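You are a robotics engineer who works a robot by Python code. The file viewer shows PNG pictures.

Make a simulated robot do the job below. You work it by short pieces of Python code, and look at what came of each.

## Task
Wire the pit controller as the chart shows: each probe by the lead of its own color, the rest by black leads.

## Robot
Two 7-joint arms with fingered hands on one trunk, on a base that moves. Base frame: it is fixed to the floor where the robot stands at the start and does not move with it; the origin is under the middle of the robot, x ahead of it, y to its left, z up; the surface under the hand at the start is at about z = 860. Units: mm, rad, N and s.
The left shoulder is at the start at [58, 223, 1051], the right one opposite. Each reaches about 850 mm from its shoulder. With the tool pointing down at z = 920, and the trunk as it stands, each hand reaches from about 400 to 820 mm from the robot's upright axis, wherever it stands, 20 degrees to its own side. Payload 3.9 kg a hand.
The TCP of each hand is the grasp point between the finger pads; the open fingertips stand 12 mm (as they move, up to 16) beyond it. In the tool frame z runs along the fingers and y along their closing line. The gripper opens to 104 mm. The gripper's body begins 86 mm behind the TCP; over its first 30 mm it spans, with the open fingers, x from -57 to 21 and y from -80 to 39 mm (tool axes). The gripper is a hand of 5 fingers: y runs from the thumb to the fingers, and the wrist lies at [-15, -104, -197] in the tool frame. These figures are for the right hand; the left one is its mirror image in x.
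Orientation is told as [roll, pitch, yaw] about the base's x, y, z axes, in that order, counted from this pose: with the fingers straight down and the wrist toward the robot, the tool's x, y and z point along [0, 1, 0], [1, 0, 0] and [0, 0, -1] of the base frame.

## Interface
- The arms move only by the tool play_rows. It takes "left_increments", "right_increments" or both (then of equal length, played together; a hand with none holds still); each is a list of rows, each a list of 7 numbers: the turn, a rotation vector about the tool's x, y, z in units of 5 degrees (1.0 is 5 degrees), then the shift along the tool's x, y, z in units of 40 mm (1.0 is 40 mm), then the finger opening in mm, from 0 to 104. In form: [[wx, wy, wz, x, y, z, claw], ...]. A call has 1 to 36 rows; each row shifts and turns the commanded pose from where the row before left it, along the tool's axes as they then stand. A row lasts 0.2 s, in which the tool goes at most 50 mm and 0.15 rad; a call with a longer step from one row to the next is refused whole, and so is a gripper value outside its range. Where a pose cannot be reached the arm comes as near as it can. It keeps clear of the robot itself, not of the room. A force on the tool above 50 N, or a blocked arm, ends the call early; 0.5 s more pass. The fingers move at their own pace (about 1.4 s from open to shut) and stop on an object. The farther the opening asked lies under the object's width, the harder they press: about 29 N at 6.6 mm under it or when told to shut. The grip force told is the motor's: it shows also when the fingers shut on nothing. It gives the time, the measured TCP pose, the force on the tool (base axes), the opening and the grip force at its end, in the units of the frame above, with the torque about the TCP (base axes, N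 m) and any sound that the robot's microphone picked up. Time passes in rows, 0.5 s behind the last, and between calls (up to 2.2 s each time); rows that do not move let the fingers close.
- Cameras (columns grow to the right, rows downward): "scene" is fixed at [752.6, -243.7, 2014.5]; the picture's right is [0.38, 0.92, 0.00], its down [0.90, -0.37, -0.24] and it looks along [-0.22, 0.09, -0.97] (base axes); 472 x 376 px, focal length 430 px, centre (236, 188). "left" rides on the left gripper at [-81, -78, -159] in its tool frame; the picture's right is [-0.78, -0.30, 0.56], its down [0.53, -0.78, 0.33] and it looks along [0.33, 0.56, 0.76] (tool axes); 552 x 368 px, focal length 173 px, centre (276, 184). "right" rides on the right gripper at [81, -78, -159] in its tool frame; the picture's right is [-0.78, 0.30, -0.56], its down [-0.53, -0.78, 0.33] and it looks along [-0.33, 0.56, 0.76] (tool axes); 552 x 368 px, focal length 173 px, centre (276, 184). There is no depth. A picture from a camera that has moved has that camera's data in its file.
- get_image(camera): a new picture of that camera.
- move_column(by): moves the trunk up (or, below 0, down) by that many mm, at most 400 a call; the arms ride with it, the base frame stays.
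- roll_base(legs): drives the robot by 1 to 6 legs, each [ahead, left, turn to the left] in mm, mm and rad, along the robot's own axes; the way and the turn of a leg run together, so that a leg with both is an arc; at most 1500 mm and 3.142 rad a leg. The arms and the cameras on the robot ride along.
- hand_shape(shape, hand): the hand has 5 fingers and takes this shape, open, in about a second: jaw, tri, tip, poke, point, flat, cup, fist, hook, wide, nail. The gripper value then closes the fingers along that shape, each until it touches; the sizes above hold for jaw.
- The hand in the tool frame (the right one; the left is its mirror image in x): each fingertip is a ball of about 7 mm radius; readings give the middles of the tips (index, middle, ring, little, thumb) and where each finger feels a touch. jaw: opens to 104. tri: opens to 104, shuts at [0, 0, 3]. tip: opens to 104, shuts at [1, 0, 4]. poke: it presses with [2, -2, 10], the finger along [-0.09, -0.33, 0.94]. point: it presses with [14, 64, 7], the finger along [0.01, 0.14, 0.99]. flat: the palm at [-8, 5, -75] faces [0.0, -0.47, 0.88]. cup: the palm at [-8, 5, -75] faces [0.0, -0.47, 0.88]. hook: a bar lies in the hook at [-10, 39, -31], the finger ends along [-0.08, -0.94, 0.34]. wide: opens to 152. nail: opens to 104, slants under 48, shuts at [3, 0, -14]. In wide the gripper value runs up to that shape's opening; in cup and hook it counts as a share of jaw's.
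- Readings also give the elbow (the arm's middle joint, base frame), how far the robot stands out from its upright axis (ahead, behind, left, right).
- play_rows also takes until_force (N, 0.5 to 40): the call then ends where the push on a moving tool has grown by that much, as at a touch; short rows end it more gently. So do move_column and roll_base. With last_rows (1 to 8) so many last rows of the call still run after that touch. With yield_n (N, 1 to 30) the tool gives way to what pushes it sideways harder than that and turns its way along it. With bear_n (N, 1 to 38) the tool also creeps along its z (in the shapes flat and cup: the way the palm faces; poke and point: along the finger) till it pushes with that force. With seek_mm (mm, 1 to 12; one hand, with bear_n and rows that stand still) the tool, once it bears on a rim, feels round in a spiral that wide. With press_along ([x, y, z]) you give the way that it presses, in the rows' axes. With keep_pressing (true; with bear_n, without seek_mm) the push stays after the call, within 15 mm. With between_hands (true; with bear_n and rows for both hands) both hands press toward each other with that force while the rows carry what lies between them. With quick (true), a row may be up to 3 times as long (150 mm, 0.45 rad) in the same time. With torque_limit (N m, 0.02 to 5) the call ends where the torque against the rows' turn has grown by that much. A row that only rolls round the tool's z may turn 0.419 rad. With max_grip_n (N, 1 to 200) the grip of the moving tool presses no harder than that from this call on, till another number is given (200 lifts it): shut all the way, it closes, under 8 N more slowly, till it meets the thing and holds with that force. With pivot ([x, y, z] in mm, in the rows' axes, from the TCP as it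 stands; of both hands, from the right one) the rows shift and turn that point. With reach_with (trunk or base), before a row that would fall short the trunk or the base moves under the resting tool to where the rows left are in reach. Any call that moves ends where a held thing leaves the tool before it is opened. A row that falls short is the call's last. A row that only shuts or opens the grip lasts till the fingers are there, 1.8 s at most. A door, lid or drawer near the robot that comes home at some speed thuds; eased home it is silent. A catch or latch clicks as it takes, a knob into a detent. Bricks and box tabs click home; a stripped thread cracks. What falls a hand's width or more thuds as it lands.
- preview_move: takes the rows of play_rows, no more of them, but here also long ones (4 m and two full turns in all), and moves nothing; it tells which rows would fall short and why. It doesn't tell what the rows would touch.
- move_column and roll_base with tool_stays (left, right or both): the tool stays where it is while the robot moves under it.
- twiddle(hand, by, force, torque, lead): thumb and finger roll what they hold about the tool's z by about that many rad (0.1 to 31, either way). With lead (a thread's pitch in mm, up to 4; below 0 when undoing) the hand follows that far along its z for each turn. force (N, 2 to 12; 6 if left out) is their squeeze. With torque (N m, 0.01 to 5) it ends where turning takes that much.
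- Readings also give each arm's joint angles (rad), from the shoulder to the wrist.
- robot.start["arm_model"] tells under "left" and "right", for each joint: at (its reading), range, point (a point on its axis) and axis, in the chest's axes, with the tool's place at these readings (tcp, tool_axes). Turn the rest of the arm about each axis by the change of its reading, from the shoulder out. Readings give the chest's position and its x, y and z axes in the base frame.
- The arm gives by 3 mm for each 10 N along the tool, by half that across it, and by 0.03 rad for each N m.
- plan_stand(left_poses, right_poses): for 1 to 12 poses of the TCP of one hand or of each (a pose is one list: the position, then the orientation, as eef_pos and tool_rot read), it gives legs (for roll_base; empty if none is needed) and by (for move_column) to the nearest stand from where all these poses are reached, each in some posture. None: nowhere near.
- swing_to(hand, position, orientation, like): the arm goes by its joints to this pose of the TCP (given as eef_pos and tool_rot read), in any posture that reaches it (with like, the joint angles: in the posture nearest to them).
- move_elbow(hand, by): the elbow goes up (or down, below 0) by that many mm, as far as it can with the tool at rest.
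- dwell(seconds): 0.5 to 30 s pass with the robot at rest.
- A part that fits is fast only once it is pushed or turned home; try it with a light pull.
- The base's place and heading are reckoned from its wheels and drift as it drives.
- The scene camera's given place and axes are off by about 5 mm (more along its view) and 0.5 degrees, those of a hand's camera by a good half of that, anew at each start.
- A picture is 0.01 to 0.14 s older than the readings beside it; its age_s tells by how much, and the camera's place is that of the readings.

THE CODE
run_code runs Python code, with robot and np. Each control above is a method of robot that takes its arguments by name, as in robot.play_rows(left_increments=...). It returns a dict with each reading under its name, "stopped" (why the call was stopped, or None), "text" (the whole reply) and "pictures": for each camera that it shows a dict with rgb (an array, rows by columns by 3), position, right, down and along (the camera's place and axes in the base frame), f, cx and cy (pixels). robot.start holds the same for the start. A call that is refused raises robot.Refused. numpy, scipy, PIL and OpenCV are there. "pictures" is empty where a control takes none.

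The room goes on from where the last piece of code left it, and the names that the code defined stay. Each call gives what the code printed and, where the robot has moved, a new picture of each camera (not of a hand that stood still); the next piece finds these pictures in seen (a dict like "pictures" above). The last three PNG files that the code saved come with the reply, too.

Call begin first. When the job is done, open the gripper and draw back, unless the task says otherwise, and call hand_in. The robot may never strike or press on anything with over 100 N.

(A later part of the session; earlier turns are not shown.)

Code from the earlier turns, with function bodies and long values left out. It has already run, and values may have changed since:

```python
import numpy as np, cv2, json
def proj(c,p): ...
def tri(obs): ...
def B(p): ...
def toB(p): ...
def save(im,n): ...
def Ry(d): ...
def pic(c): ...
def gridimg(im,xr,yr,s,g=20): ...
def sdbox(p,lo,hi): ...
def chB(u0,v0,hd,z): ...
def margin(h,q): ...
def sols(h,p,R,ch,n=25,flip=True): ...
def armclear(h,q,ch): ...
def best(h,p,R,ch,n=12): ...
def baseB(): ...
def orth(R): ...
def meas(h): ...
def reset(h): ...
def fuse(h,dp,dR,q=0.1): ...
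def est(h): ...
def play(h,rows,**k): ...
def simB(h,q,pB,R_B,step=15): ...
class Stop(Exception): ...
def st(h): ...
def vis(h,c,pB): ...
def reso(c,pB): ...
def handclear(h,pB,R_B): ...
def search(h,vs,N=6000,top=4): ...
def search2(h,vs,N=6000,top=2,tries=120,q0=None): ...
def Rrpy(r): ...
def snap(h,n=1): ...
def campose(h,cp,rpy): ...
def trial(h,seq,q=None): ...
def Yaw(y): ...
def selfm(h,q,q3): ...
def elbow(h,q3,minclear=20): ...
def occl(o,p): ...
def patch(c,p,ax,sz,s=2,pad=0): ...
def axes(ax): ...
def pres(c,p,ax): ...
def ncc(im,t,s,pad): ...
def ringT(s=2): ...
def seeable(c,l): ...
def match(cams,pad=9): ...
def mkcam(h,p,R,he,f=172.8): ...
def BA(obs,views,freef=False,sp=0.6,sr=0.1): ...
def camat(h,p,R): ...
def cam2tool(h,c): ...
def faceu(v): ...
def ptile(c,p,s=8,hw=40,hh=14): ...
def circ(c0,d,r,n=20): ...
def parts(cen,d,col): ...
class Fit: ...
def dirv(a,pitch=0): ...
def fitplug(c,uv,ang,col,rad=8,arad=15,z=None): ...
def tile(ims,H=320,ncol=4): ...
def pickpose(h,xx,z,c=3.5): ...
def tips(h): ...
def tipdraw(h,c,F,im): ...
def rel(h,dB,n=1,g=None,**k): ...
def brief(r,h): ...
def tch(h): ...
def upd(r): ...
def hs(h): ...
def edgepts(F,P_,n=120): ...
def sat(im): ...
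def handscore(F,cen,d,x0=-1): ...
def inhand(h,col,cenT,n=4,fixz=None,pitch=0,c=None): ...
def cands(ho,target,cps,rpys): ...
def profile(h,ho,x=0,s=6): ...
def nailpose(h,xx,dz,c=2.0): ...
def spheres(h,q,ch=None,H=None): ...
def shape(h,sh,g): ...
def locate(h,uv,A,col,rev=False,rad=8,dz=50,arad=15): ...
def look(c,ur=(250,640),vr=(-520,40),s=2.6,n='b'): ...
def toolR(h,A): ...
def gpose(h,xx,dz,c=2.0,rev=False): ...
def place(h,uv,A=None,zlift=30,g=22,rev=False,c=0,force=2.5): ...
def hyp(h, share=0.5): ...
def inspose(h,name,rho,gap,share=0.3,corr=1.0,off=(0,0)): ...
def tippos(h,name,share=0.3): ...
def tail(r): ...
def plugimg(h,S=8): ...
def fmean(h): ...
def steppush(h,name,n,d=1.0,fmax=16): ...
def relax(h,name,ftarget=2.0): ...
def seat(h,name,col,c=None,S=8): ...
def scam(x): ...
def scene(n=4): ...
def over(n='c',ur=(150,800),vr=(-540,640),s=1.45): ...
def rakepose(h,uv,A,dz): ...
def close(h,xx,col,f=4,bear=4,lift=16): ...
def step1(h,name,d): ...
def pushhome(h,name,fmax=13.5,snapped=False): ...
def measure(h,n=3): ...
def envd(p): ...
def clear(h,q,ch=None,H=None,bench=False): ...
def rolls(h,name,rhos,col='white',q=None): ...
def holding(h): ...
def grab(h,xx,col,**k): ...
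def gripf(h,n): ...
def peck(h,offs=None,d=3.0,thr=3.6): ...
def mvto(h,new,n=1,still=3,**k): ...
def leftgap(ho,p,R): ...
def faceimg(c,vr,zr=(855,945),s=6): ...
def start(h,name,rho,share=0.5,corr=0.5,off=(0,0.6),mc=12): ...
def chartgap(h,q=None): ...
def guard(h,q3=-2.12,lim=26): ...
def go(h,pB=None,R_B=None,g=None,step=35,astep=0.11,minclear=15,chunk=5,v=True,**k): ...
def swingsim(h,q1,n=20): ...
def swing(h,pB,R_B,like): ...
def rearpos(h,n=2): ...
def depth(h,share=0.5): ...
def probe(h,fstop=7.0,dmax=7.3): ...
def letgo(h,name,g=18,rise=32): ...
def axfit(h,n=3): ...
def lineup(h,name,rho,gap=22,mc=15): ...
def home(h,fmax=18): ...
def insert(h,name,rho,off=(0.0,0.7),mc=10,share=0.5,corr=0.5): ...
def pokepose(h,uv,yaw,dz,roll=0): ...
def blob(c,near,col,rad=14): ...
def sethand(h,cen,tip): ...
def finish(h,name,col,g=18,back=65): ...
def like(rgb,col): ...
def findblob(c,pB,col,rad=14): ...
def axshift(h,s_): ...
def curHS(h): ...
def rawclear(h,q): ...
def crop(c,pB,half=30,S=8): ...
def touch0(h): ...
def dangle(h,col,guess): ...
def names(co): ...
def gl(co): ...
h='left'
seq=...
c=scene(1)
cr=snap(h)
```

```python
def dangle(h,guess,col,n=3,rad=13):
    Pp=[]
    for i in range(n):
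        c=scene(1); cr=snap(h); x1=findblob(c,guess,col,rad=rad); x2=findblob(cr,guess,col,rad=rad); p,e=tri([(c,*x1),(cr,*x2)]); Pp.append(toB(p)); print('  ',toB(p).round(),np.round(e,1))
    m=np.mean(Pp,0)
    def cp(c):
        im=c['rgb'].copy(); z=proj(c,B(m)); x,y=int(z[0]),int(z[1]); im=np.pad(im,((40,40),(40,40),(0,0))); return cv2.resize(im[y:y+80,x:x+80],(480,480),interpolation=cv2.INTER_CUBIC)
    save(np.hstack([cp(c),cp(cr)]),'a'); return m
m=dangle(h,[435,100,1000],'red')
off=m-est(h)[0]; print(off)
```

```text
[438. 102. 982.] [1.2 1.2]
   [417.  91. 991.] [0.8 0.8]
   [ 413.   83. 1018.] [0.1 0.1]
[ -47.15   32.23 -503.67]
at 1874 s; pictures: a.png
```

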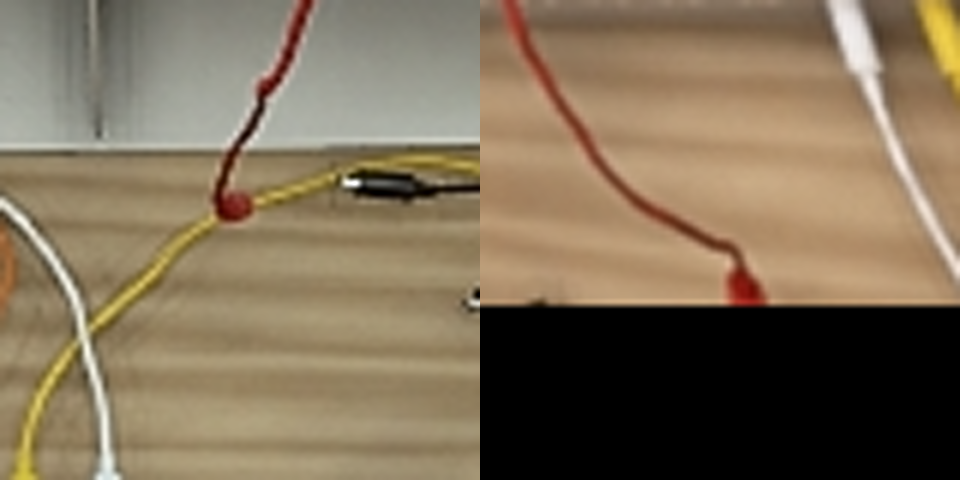

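```python
go(h,[468,490,1500],Ry(-25)@Yaw(12),step=22,chunk=12)
go(h,[468,490,1430],Ry(-25)@Yaw(12),step=14); upd(robot.dwell(seconds=5)); hs(h)
m=dangle(h,[433,528,925],'red',n=5,rad=13); print(m)
```

```text
l t=1883 [ 468.   490.6 1499.2] rpy [ -5.5 -24.5  13.1] F [-0.4  0.3 -1. ] w 5.0 gf 11.9 q [ 2.6   1.24 -1.57  1.62 -1.7   1.58 -2.59] (217.4, 'chart', 'upper') 
l t=1885 [ 467.5  489.9 1429.7] rpy [ -5.5 -24.3  13.2] F [ 0.2  1.1 -0.6] w 5.0 gf 12.4 q [ 2.52  1.41 -1.58  1.85 -1.74  1.5  -2.51] (216.1, 'chart', 'upper') 
    tips [[-4.1, 7.6, -12.8], [-2.9, -12.5, -14.6]] touch [[-2.9, 4.2, -12.6], None, None, None, [-2.6, -8.3, -14.3]] mean [-0.1 -0.1 -0.4] {}
   [442. 501. 998.] [17.6 17.6]
   [459. 523. 940.] [28.2 28.2]
   [460. 544. 916.] [6.1 6.1]
   [457. 531. 930.] [3.3 3.3]
   [450. 521. 934.] [1.9 1.9]
[453.52 524.14 943.27]
at 1890 s; pictures: scene, left, a.png
```

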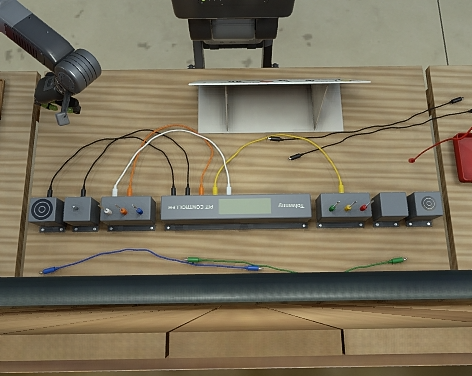

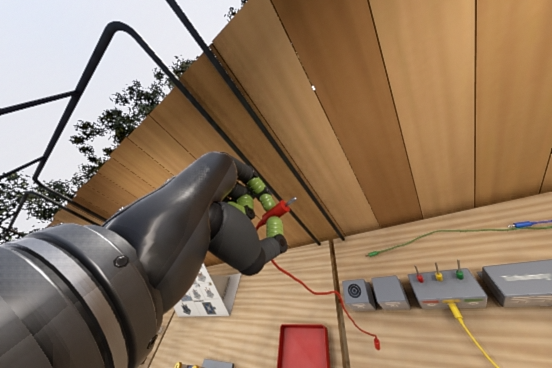

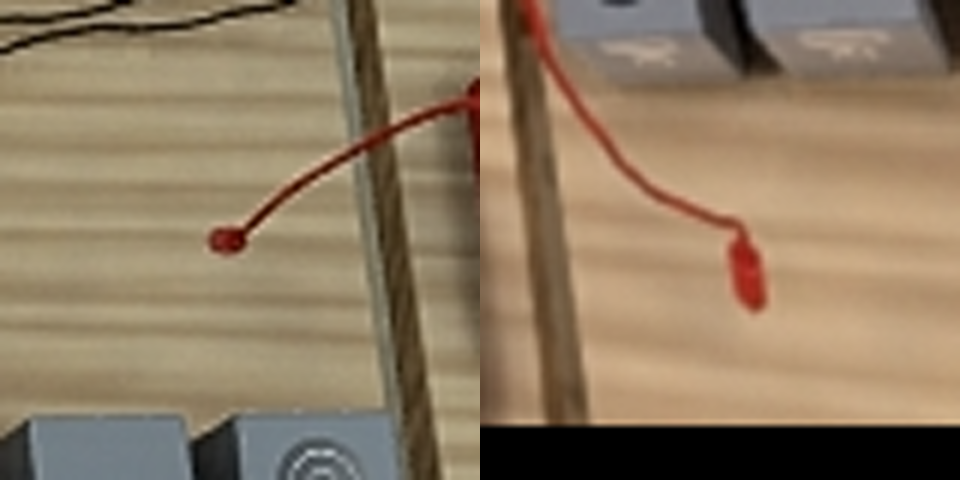

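```python
pa,Ra=est(h)
go(h,pa+[-10,0,-42],Ra,step=8,v=False)
c=scene(1); im0=crop(c,[440,520,875],36,6)
go(h,pa+[-10,-70,-74],Ra,step=14,v=False)
c=scene(1); im1=crop(c,[440,520,875],36,6)
go(h,pa+[-10,-190,-150],Ry(-12)@Yaw(20),step=20)
c=scene(1); im2=crop(c,[440,520,875],36,6)
save(np.hstack([im0,im1,im2]),'a'); over('c'); hs(h)
```

```text
l t=1900 [ 457.4  299.8 1279.7] rpy [ -4.1 -11.3  20.4] F [ 1.   0.9 -0.4] w 5.2 gf 11.9 q [ 2.38  1.08 -1.77  2.3  -1.8   1.61 -1.62] (181.8, 'chart', 'f14') 
    tips [[-4.1, 7.6, -12.8], [-2.9, -12.5, -14.6]] touch [[-3.8, 4.0, -13.1], None, None, None, [-2.5, -8.1, -15.2]] mean None {}
at 1900 s; pictures: scene, left, a.png, c.png
```

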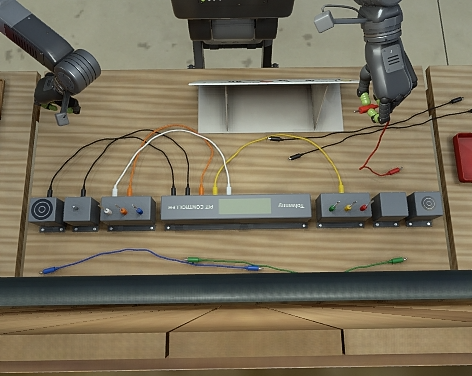

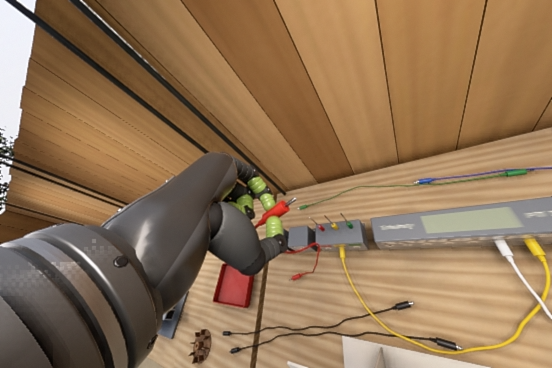

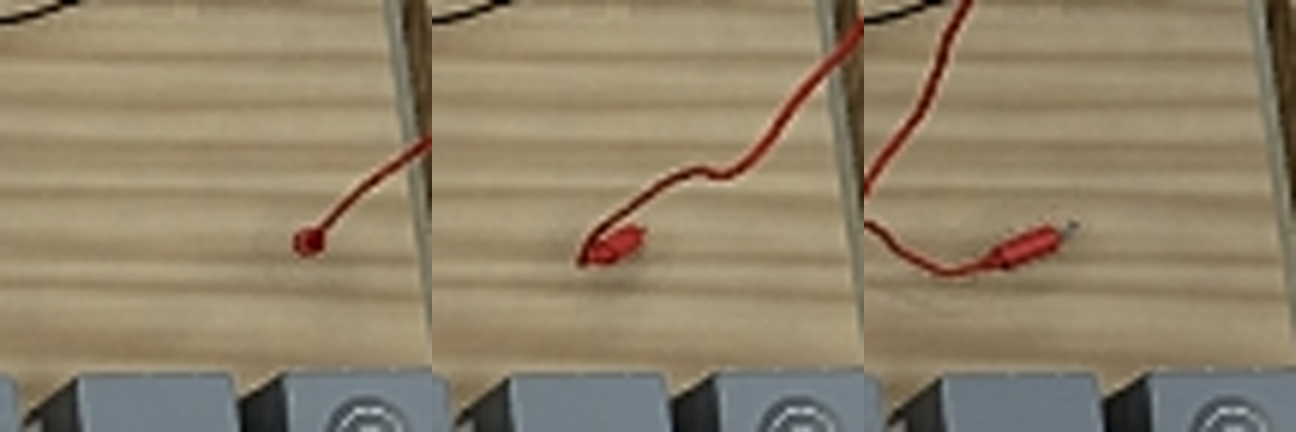

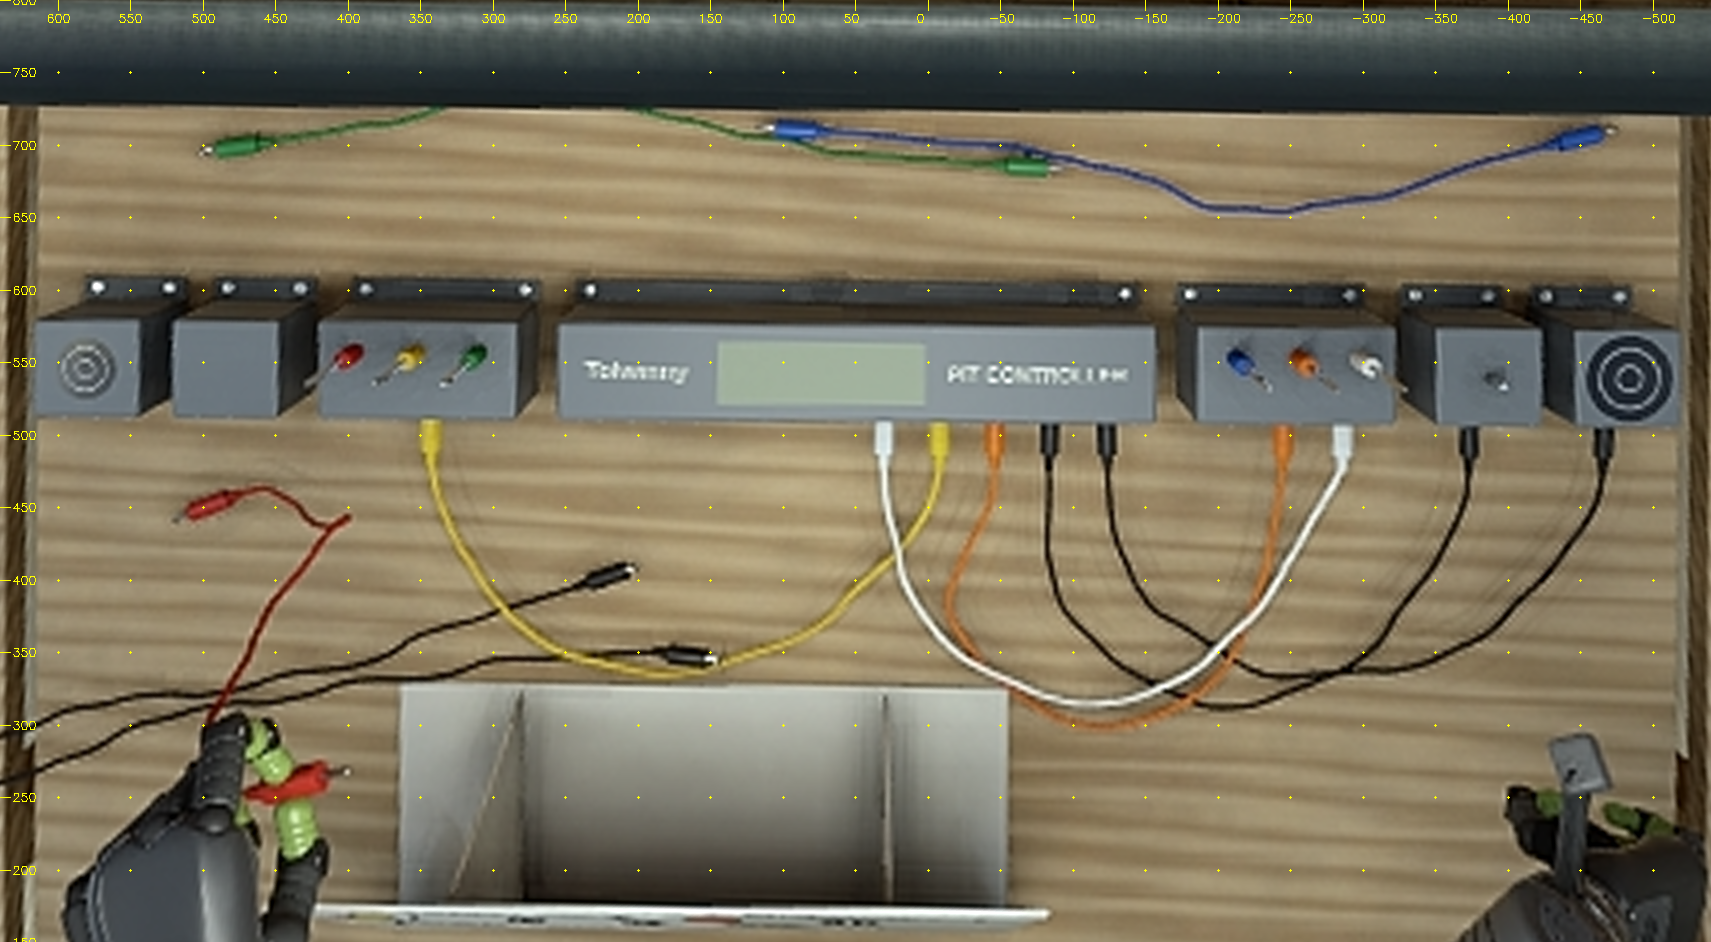

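```python
seq=[([455,190,1170],Yaw(35)),([460,110,1050],Yaw(70)),([462,80,960],Yaw(88))]
q=trial(h,seq)
for p_,R_ in seq: go(h,p_,R_,step=22)
hs(h); over('c'); measure(h); save(axfit(h),'a')
rolls(h,'3',[15,22,28])
```

```text
l [ 455  190 1170] [ 0.  0. 35.] True (118.2, 'chart', 'f14') 0.21 [ 2.14  0.57 -1.86  2.18 -1.7   1.69 -1.01] sees [333] [-82] res 0.15
l [ 460  110 1050] [ 0.  0. 70.] True (84.2, 'chart', 'f21') 0.22 [ 1.84  0.13 -1.96  1.79 -1.58  1.79 -0.32] sees [553] [-82] res 0.06
l [462  80 960] [ 0.  0. 88.] True (72.6, 'chart', 'wrist') 0.22 [ 1.62 -0.03 -2.03  1.49 -1.54  1.76 -0.1 ] sees [553] [-44] res 0.08
l t=1903 [ 455.7  189.9 1169.7] rpy [-0.1 -0.1 35. ] F [-0.4 -0.5 -0.6] w 5.2 gf 11.9 q [ 2.13  0.58 -1.85  2.19 -1.71  1.69 -1.  ] (117.3, 'chart', 'f14') 
l t=1905 [ 460.1  110.4 1050.5] rpy [-0.1  0.1 69.9] F [0.  0.4 0.1] w 5.2 gf 11.9 q [ 1.89  0.12 -2.    1.82 -1.55  1.74 -0.32] (82.3, 'chart', 'f21') 
l t=1907 [461.8  79.7 960.3] rpy [ 0.  0. 88.] F [ 0.1  0.  -0.2] w 5.1 gf 12.1 q [ 1.64 -0.02 -2.04  1.51 -1.53  1.75 -0.1 ] (75.7, 'chart', 'wrist') 
    tips [[-3.3, 8.0, -13.9], [-3.6, -13.8, -14.6]] touch [[-3.9, 4.4, -12.6], None, None, None, [-3.9, -8.2, -15.0]] mean None {}
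  inhand [ -6.2   -2.14 -14.23] yaw 4.3 tip [-34.12  -0.04 -14.23] score 1.53
  inhand [ -6.18  -2.15 -14.23] yaw 4.3 tip [-34.1   -0.05 -14.23] score 1.54
  inhand [ -6.18  -1.95 -14.23] yaw 3.4 tip [-34.13  -0.29 -14.23] score 1.51
  touch [[-3.2, 3.7, -12.9], [-3.2, -7.8, -15.2]] tips [[-3.3, 8.0, -13.9], [-2.8, -12.9, -15.0]] za -14.2 zb -14.2 -> [ -6.2  -2.1 -14.2]
  axial shift 0.5 cen [ -6.7  -2.  -14.2] tip [-34.6  -0.1 -14.2]
  3 15 True (14.1, 'dev', 'f4') 0.45 [ 1.48  0.05 -2.04  1.34 -1.65  1.46 -0.24] {'table': 29, 'probe': 163, 'chart': 60, 'plug': 4}
  3 22 True (14.1, 'dev', 'f4') 0.54 [ 1.48  0.14 -2.01  1.41 -1.66  1.37 -0.25] {'table': 25, 'probe': 158, 'chart': 59, 'plug': 8}
  3 28 True (12.2, 'dev', 'f6') 0.57 [ 1.47  0.21 -1.98  1.47 -1.68  1.28 -0.26] {'table': 22, 'probe': 154, 'chart': 57, 'plug': 11}
at 1909 s; pictures: scene, left, c.png, a.png
```

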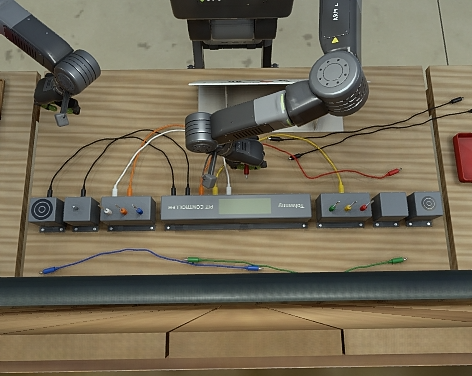

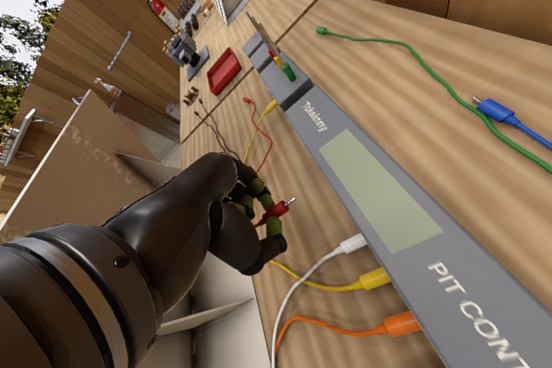

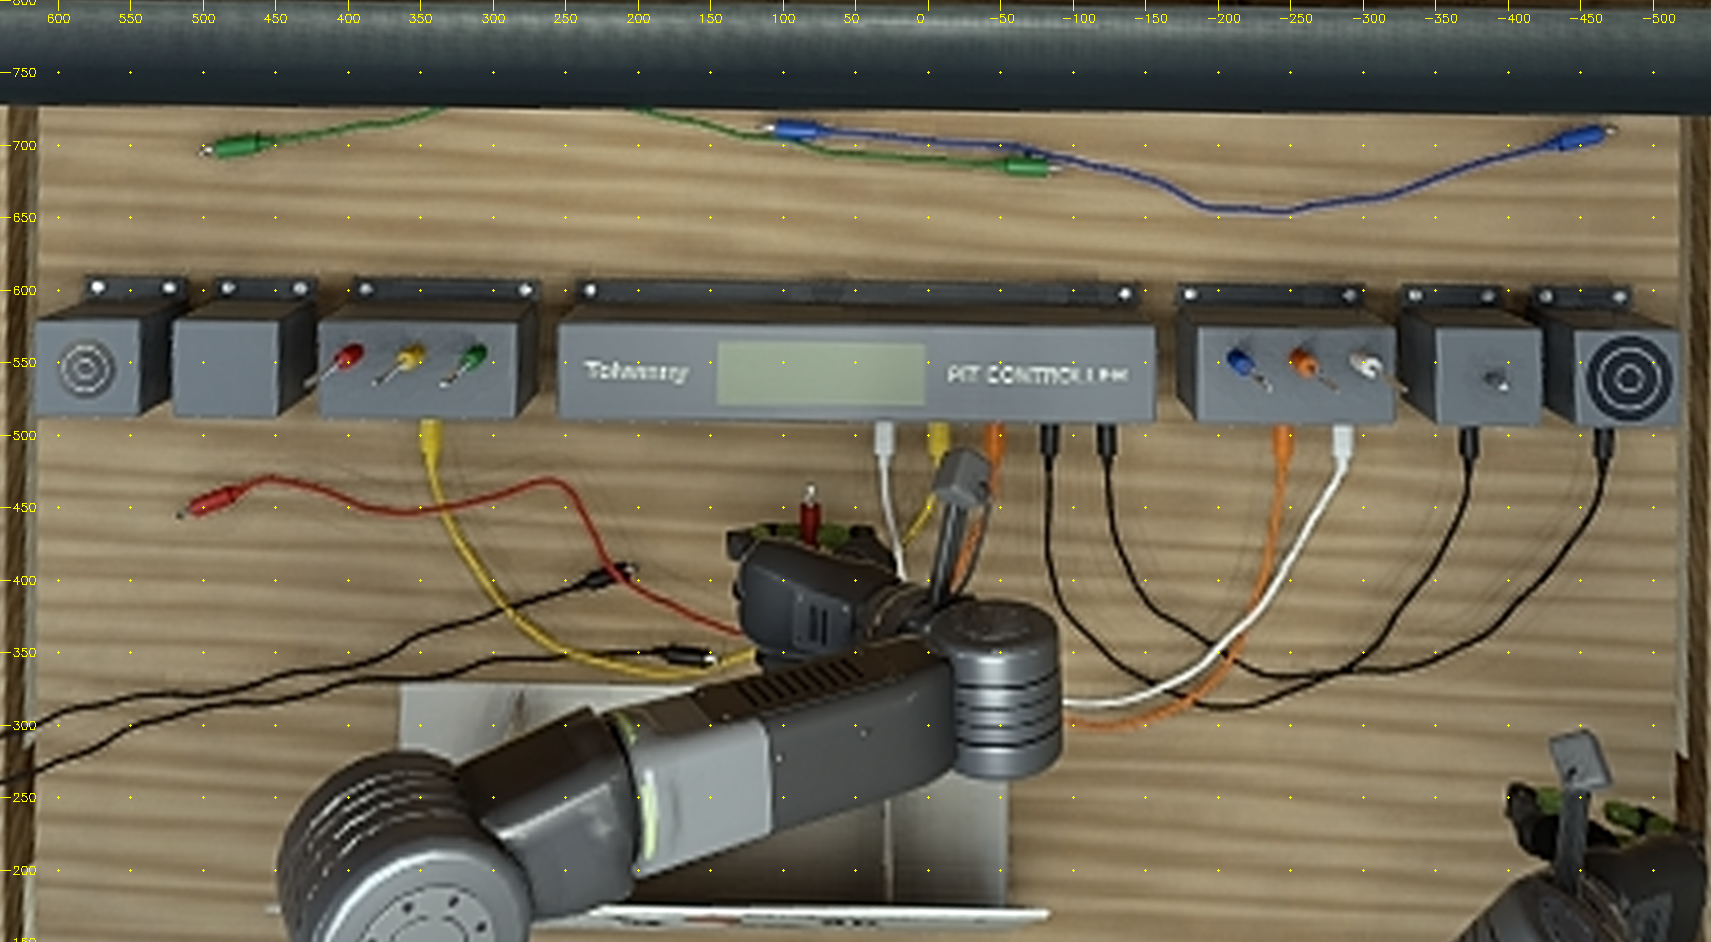

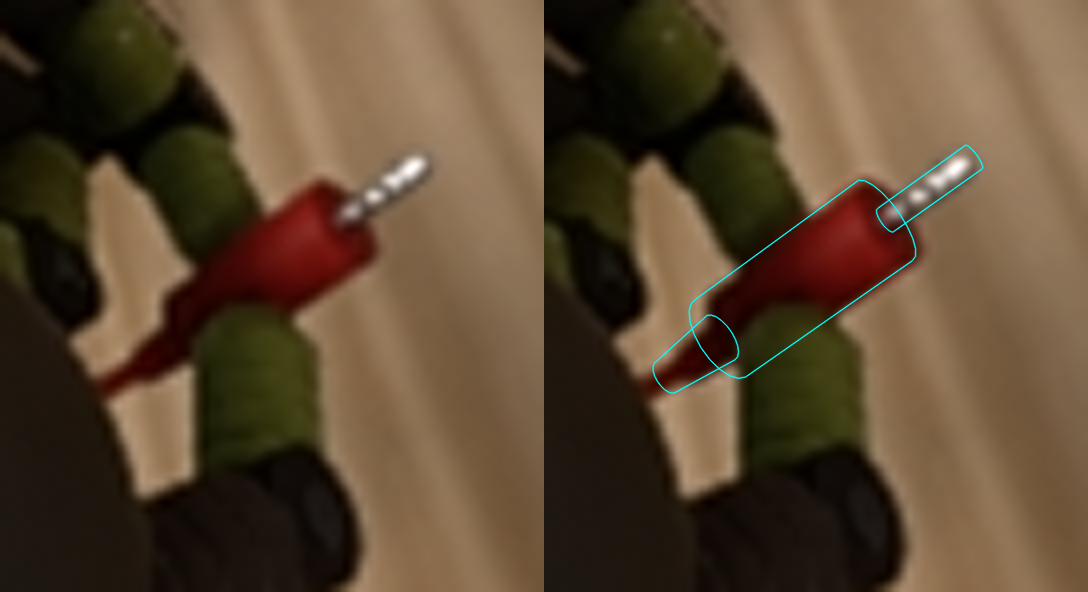

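```python
im=lineup(h,'3',22); save(im,'a'); hs(h)
c=snap(h,2); save(cv2.resize(c['rgb'][120:300,220:420],None,fx=5,fy=5,interpolation=cv2.INTER_CUBIC),'b')
```

```text
l t=1910 [468.   62.3 885.4] rpy [ 0.  22.  89.8] F [ 0.1 -0.4  0.6] w 5.0 gf 11.8 q [ 1.48  0.16 -2.02  1.57 -1.7   1.37 -0.11] (28.5, 'plug', 'f14') 
  inhand [ -6.57  -2.22 -14.22] yaw 3.4 tip [-34.52  -0.58 -14.22] score 1.54
  inhand [ -4.02  -2.32 -14.22] yaw 3.2 tip [-31.97  -0.77 -14.22] score 1.54
  inhand [ -4.02  -2.24 -14.22] yaw 3.1 tip [-31.98  -0.71 -14.22] score 1.54
  touch [[-3.1, 3.6, -13.0], [-2.8, -7.8, -15.1]] tips [[-3.3, 8.0, -13.9], [-2.8, -12.9, -15.0]] za -14.0 zb -14.2 -> [ -4.8  -2.2 -14.1]
  axial shift 1.75 cen [ -6.6  -2.1 -14.1] tip [-34.5  -0.5 -14.1]
    tips [[-3.3, 8.0, -13.9], [-2.8, -12.9, -15.0]] touch [[-3.6, 3.4, -13.7], None, None, None, [-2.8, -8.2, -15.0]] mean [-0.   0.1 -0.4] {}
at 1912 s; pictures: scene, left, a.png, b.png
```

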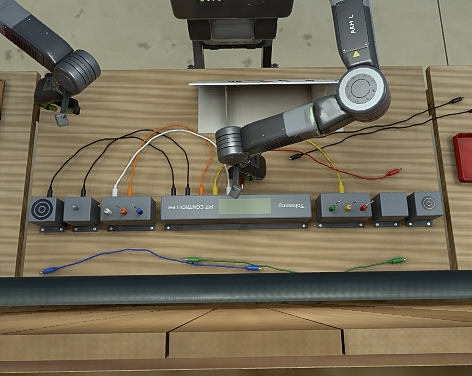

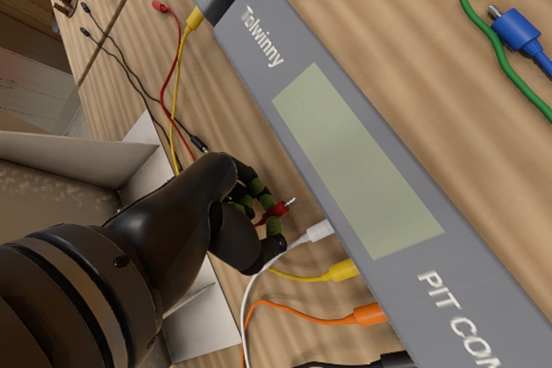

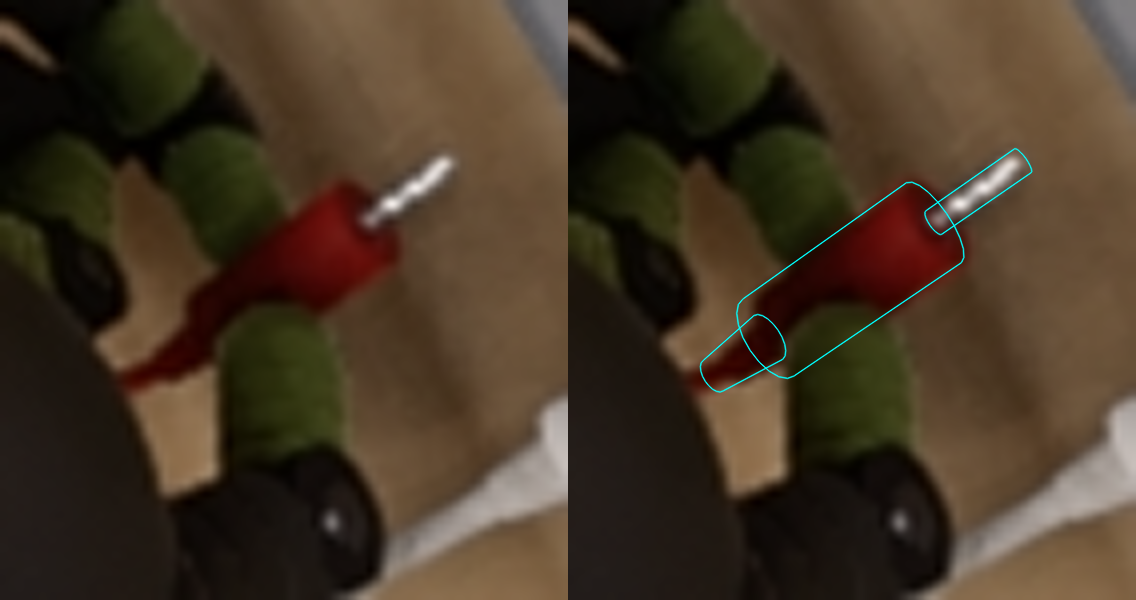

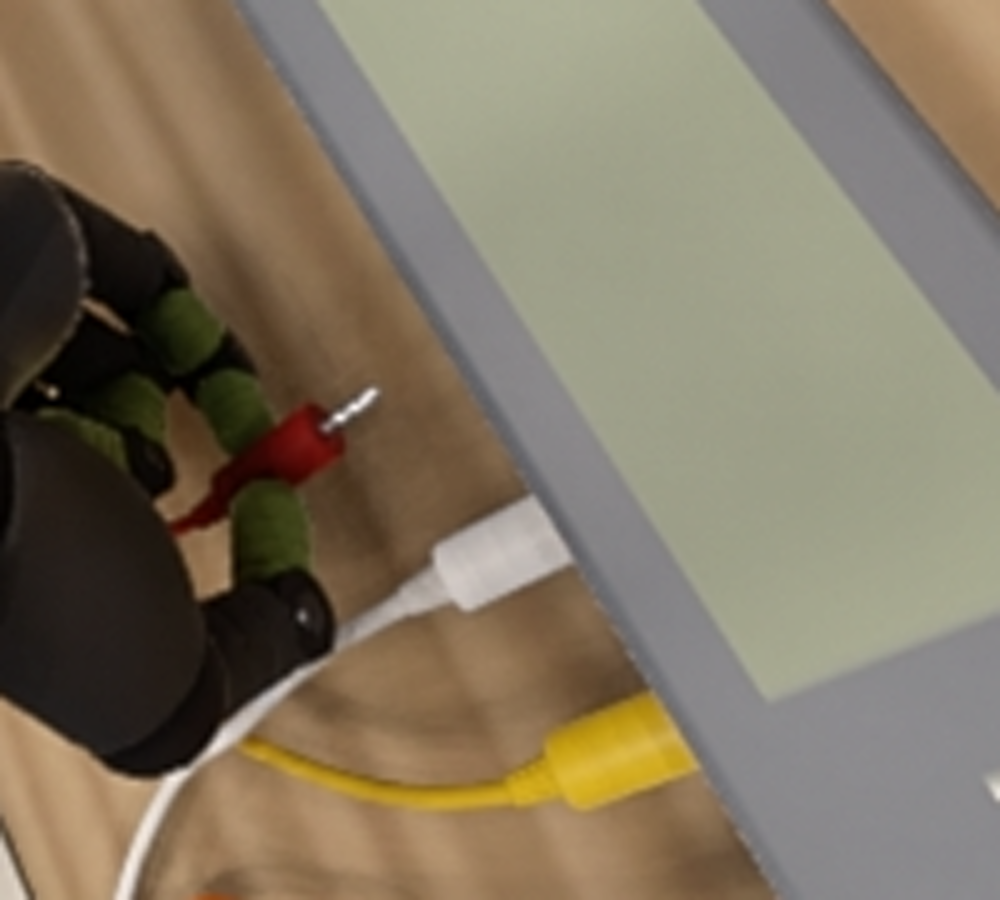

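```python
ok=insert(h,'3',22,off=(1.0,0.2)); print(ok)
```

```text
end clearance (17.4, 'dev', 'f6') 0.54
   c [-3.  0.  0.] F [ 0.2 -0.1 -0.1] w 4.5 
   c [-1.  0.  0.] F [-0.1 -0.2 -0.6] w 4.5 
   c [0.4 0.  0. ] F [-0.6  0.2  0.2] w 4.7 
   c [1.8 0.  0. ] F [-0.3 -0.1 -0.1] w 4.7 
   c [3.2 0.  0. ] F [-1.4 -0.6 -0. ] w 4.7 
   c [4.6 0.  0. ] F [-1.9 -0.3 -0.2] w 4.7 
   c [6. 0. 0.] F [-3.1  0.1 -0.4] w 4.7 
  hand depth 4.1 slip -1.0 -> pin 5.1
   c [7.3 0.  0. ] F [-3.9  1.3 -0. ] w 4.6 
   c [8.6 0.2 0. ] F [-5.2  0.7 -0.3] w 4.6 
   c [9.9 0.2 0. ] F [-4.6  1.  -0.1] w 4.6 
   c [11.2  0.4  0. ] F [-5.4  1.   0.4] w 4.6 
   c [12.5  0.6  0. ] F [-7.4  1.1  0.5] w 4.6 
   c [13.8  0.8  0. ] F [-9.   1.   0.5] w 4.9 
   c [15.1  1.   0. ] F [-9.7  0.4  0.7] w 4.9 
   c [16.4  1.   0. ] F [-11.1  -0.1   0.7] w 4.9 
   c [17.7  1.   0. ] F [-12.6   0.6   1. ] w 4.7 
   c [19.   1.   0.2] F [-13.7   0.4   1.2] w 4.7 
   c [20.3  1.   0.4] F [-11.7  -0.2   1.1] w 4.8 snap
   c [21.2  1.   0.6] F [-11.4   0.4   1. ] w 4.7 
   c [22.1  1.   0.8] F [-12.7  -0.2   1.3] w 4.7 
True
at 1934 s; pictures: scene, left
```

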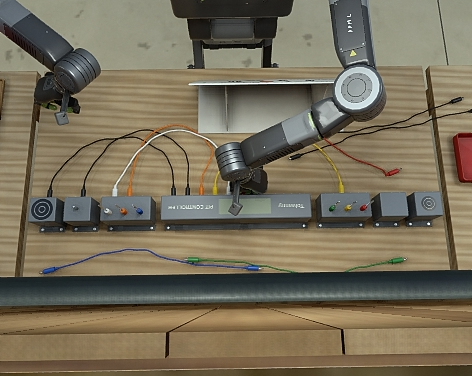

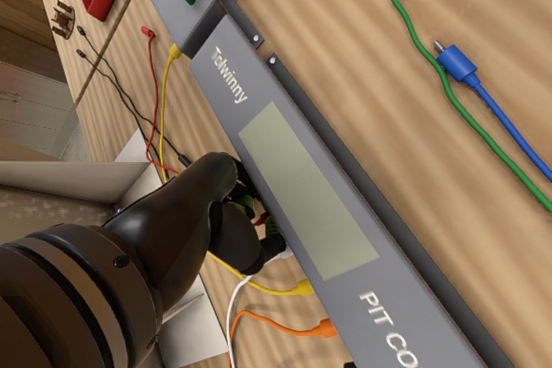

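```python
finish(h,'3','red',g=18); over('c')
```

```text
c [18.6  1.   0.8] F [-7.7  0.2  0.7] w 4.7 
   c [15.1  1.   0.8] F [-3.8 -0.8  0.2] w 4.7 
   c [13.2  1.   0.8] F [ 0.5 -0.8 -0. ] w 4.7 
    tips [[-3.4, 17.6, -13.1], [-3.4, -17.0, -15.5]] touch None mean [ 0.7 -0.1  0.2] {}
l t=1940 [501.3  76.8 916.3] rpy [ 0.9 22.  88.7] F [-0.6  0.7 -0.4] w 18.5 gf 0.1 q [ 1.54  0.2  -1.97  1.51 -1.64  1.41 -0.26] (22.0, 'dev', 'f2') 
  seat 3 gap 0.75 score 0.41 cam [ -4.  -5. 204.]
at 1941 s; pictures: scene, left, a.png, c.png
```

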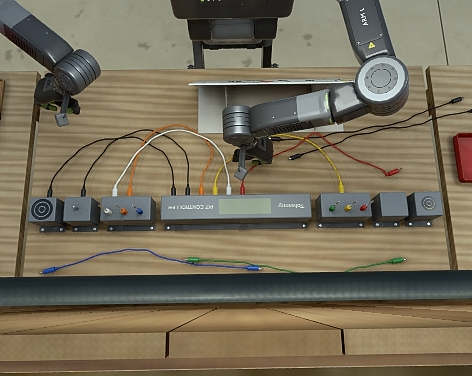

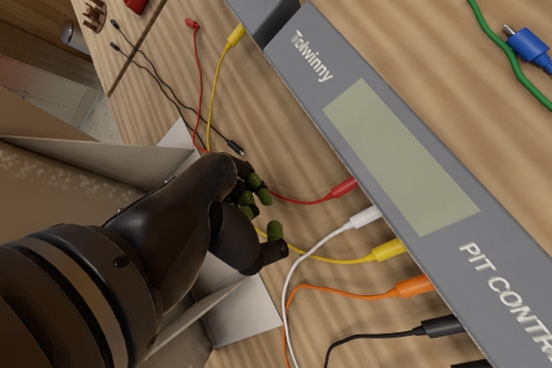

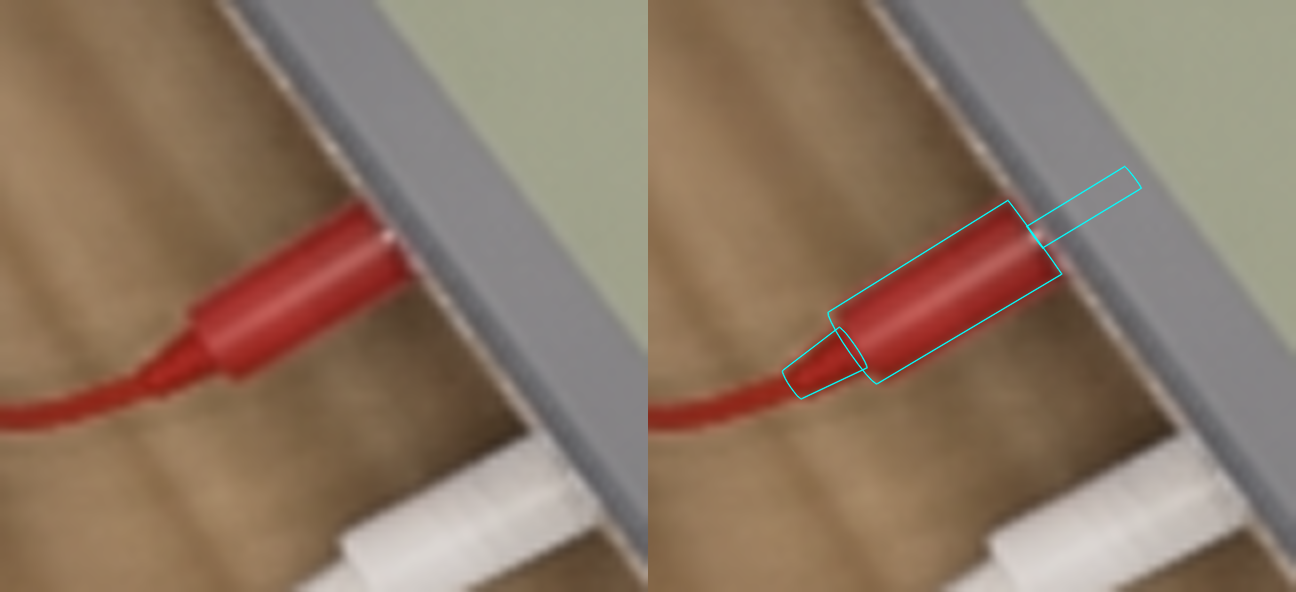

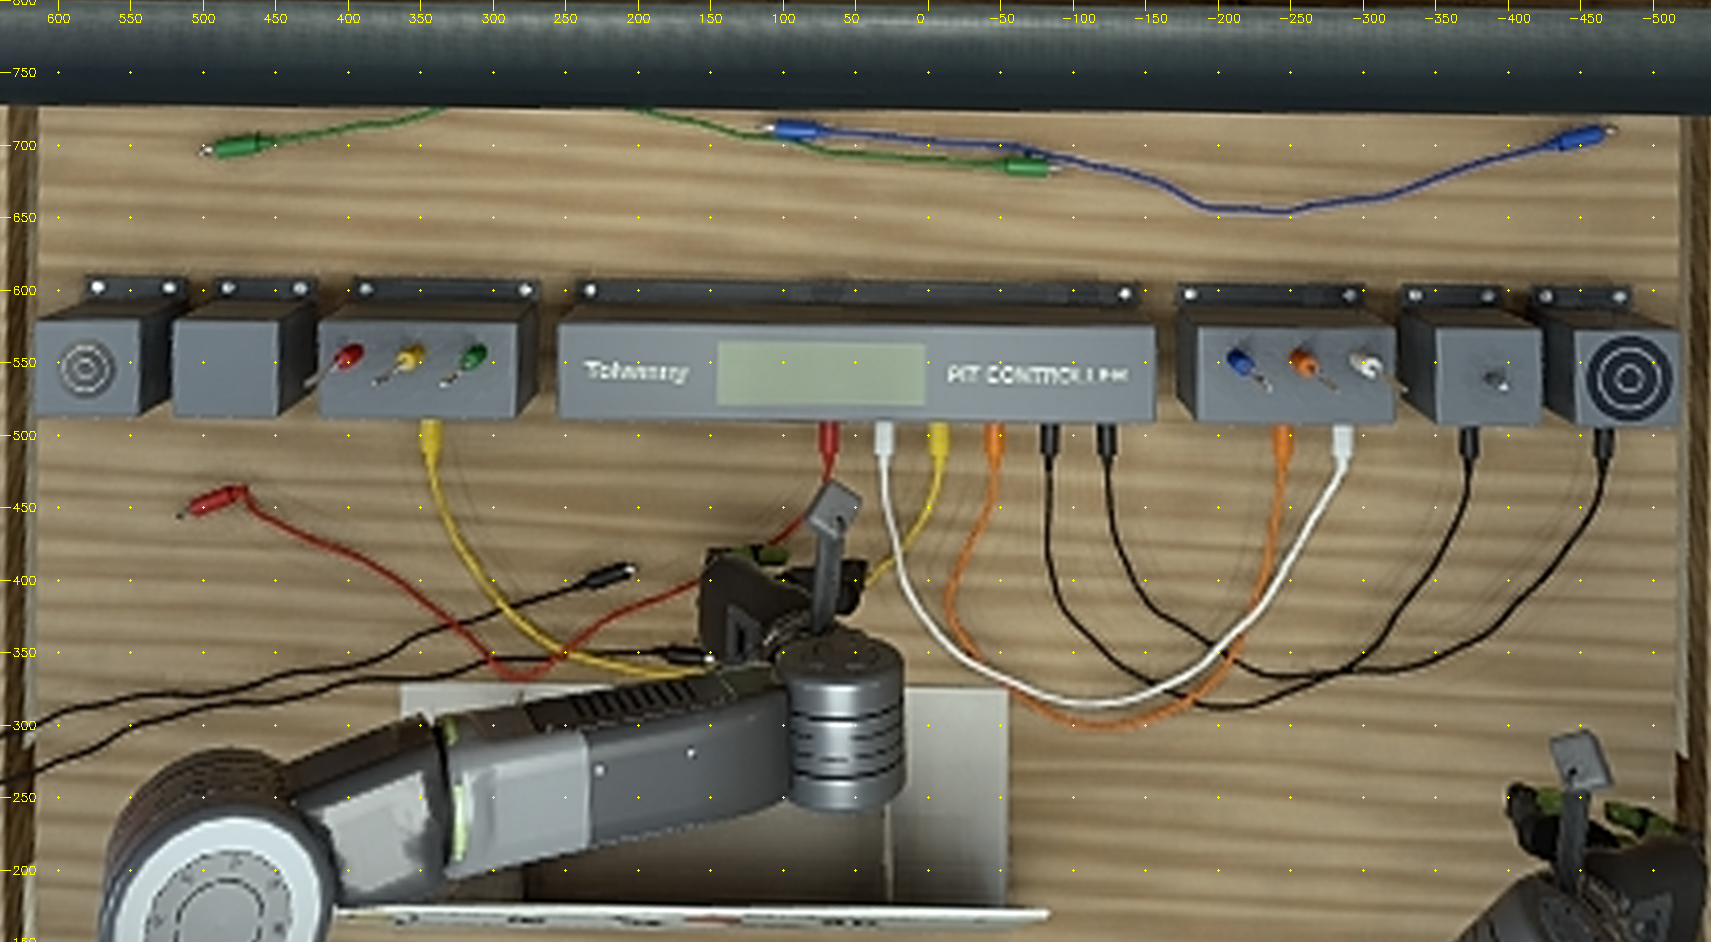

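```python
seq=[([440,130,1020],Yaw(100)),([440,380,1040],Yaw(140)),([435,480,1000],Yaw(190)),gpose(h,np.r_[454,495,112],50,18),gpose(h,np.r_[454,495,112],0,3)]
q=trial(h,seq)
```

```text
l [ 440  130 1020] [  0.   0. 100.] True (59.7, 'chart', 'wrist') 0.18 [ 1.74  0.15 -1.97  1.69 -1.38  1.83  0.09] sees [553] [-8] res 0.02
l [ 440  380 1040] [  0.   0. 140.] True (63.5, 'chart', 'f9') 0.14 [ 1.85  0.82 -2.11  1.74 -1.33  1.86  0.14] sees [553] [291] res 0.08
l [ 435  480 1000] [   0.    0. -170.] True (67.3, 'chart', 'f9') 0.15 [ 1.75  1.02 -2.13  1.36 -1.1   1.78  0.43] sees [553] [104] res 0.16
l [462. 476. 904.] [   0.    0. -158.] True (36.2, 'dev', 'f15') 0.28 [ 1.49  0.86 -2.12  1.04 -0.99  1.61  0.42] sees [553] [374] res 0.32
l [456. 490. 854.] [   0.    0. -158.] True (15.8, 'dev', 'f20') 0.42 [ 1.36  0.81 -2.12  0.89 -0.97  1.56  0.31] sees [553] [461] res 0.81
at 1941 s; pictures: none, as the robot has not moved
```

```python
go(h,*seq[0],g=22,v=False); go(h,*seq[1],v=False); go(h,*seq[2])
xx,im=locate(h,[454,495],112,'red'); save(im,'a')
```

```text
l t=1948 [ 435.2  481.  1000.2] rpy [   0.1   -0.  -169.9] F [ 0.2  0.6 -0.2] w 21.8 gf 0.0 q [ 1.81  1.01 -2.21  1.36 -1.07  1.76  0.42] (111.1, 'dev', 'f14') 
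  plug [455.  492.7 111.6] score 0.58
at 1950 s; pictures: scene, left, a.png
```

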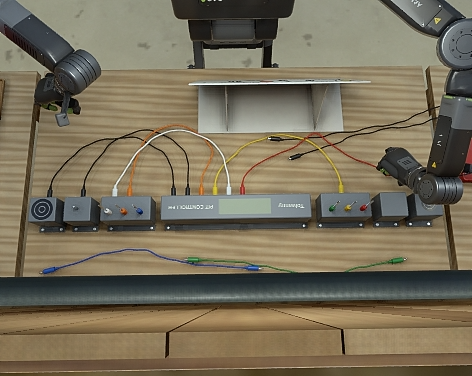

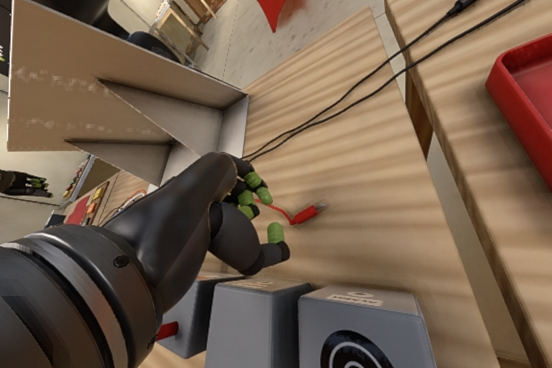

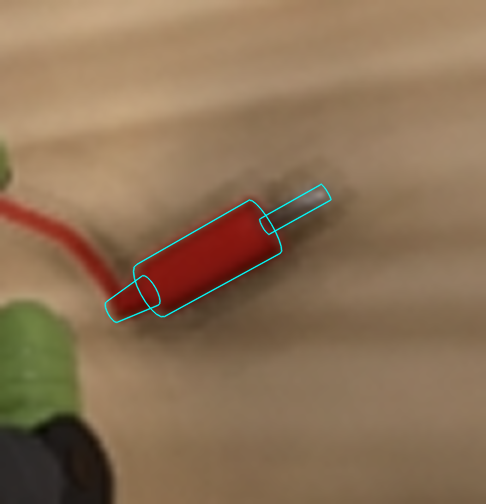

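```python
grab(h,xx,'red',c=3,mc=7); gripf(h,12)
rolls(h,'red',[12,20,26])
seq=[([440,485,940],Yaw(195)),([435,450,960],Yaw(145)),([440,405,950],Yaw(100))]
q=trial(h,seq)
for p_,R_ in seq: go(h,p_,R_,step=22)
hs(h)
im=lineup(h,'red',20); save(im,'a'); hs(h)
```

```text
l t=1953 [458.8 486.7 853.8] rpy [  -0.5    0.  -158.4] F [-0.6 -0.  -0.5] w 21.9 gf 0.0 q [ 1.39  0.81 -2.15  0.91 -0.97  1.55  0.33] (15.1, 'dev', 'f20') stopped in row 6 (left hand): the force on the tool changed by as much as was asked; the commanded pose now lies on the row's line, as far along as the tool got
    tips [[-3.0, 17.9, -12.7], [-3.2, -19.6, -14.9]] touch None mean None {}
    tips [[-4.1, 9.8, -14.1], [-3.1, -13.2, -14.8]] touch [[-5.4, 7.6, -10.7], None, None, None, [-3.0, -7.2, -15.0]] mean [-0.6 -0.4  1.4] {}
l t=1956 [458.1 489.2 865.4] rpy [  -0.4    0.1 -158.4] F [0.2 0.4 0.7] w 7.1 gf 4.5 q [ 1.42  0.83 -2.15  0.94 -0.98  1.56  0.34] (24.0, 'dev', 'f20') 
    tips [[-4.0, 10.0, -13.0], [-3.1, -13.2, -14.8]] touch [[-4.1, 5.0, -13.6], None, None, None, [-3.2, -6.7, -15.2]] mean None {}
  red 12 True (14.1, 'dev', 'f4') 0.24 [ 1.67  0.74 -2.3   1.66 -1.84  1.26 -0.54] {'table': 30, 'probe': 23, 'chart': 70, 'plug': 4}
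  red 20 True (14.0, 'dev', 'f4') 0.29 [ 1.65  0.83 -2.25  1.66 -1.79  1.18 -0.65] {'table': 26, 'probe': 28, 'chart': 71, 'plug': 8}
  red 26 True (13.4, 'dev', 'f6') 0.33 [ 1.63  0.89 -2.21  1.65 -1.73  1.12 -0.75] {'table': 23, 'probe': 29, 'chart': 74, 'plug': 12}
l [440 485 940] [   0.    0. -165.] True (39.4, 'dev', 'f16') 0.35 [ 1.63  0.96 -2.17  1.24 -1.06  1.66  0.41] sees [553] [291] res 0.30
l [435 450 960] [  0.   0. 145.] True (67.1, 'dev', 'f14') 0.31 [ 1.75  0.9  -2.23  1.62 -1.44  1.7   0.04] sees [553] [374] res 0.11
l [440 405 950] [  0.   0. 100.] True (60.2, 'chart', 'fore') 0.26 [ 1.79  0.84 -2.31  1.94 -1.83  1.61 -0.28] sees [553] [291] res 0.05
l t=1959 [439.2 484.3 939.9] rpy [   0.2    0.  -165.1] F [-0.3  0.1 -0.9] w 5.5 gf 11.6 q [ 1.62  0.97 -2.15  1.25 -1.07  1.66  0.41] (69.0, 'dev', 'f14') 
l t=1961 [434.5 449.7 961.1] rpy [ -0.   -0.1 145. ] F [ 0.2 -0.1  0.1] w 5.4 gf 12.5 q [ 1.74  0.92 -2.21  1.63 -1.46  1.71  0.04] (82.3, 'probe', 'f21') 
l t=1964 [440.3 404.9 949.5] rpy [ -0.1  -0.1 100.1] F [-0.1  0.3  0.8] w 5.4 gf 11.7 q [ 1.75  0.87 -2.26  1.94 -1.86  1.64 -0.28] (55.6, 'chart', 'fore') 
    tips [[-4.7, 9.3, -13.1], [-3.7, -13.0, -14.7]] touch [[-5.6, 5.1, -13.6], None, None, None, [-4.2, -7.0, -14.8]] mean None {}
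l t=1966 [469.8 368.9 887.4] rpy [ 0.  19.9 89.5] F [ 0.1 -0.1  0. ] w 5.4 gf 12.0 q [ 1.56  0.95 -2.13  1.82 -1.92  1.27 -0.58] (25.0, 'probe', 'cam') 
  inhand [ -5.22  -1.8  -13.78] yaw -2.0 tip [-33.2   -2.76 -13.78] score 1.56
  inhand [ -5.24  -1.9  -13.78] yaw -1.6 tip [-33.23  -2.68 -13.78] score 1.56
  inhand [ -5.15  -1.78 -13.78] yaw -2.1 tip [-33.13  -2.79 -13.78] score 1.56
  touch [[-5.3, 4.4, -14.5], [-4.0, -6.7, -14.7]] tips [[-4.7, 9.3, -13.1], [-3.7, -13.0, -14.7]] za -12.8 zb -14.6 -> [ -5.3  -1.9 -14. ]
  axial shift 0.5 cen [ -5.8  -1.9 -14. ] tip [-33.8  -2.9 -14. ]
    tips [[-4.7, 9.3, -13.1], [-3.7, -13.0, -14.7]] touch [[-5.4, 4.6, -14.4], None, None, None, [-4.2, -6.8, -14.5]] mean [ 0.2 -0.1 -0.6] {}
at 1967 s; pictures: scene, left, a.png
```

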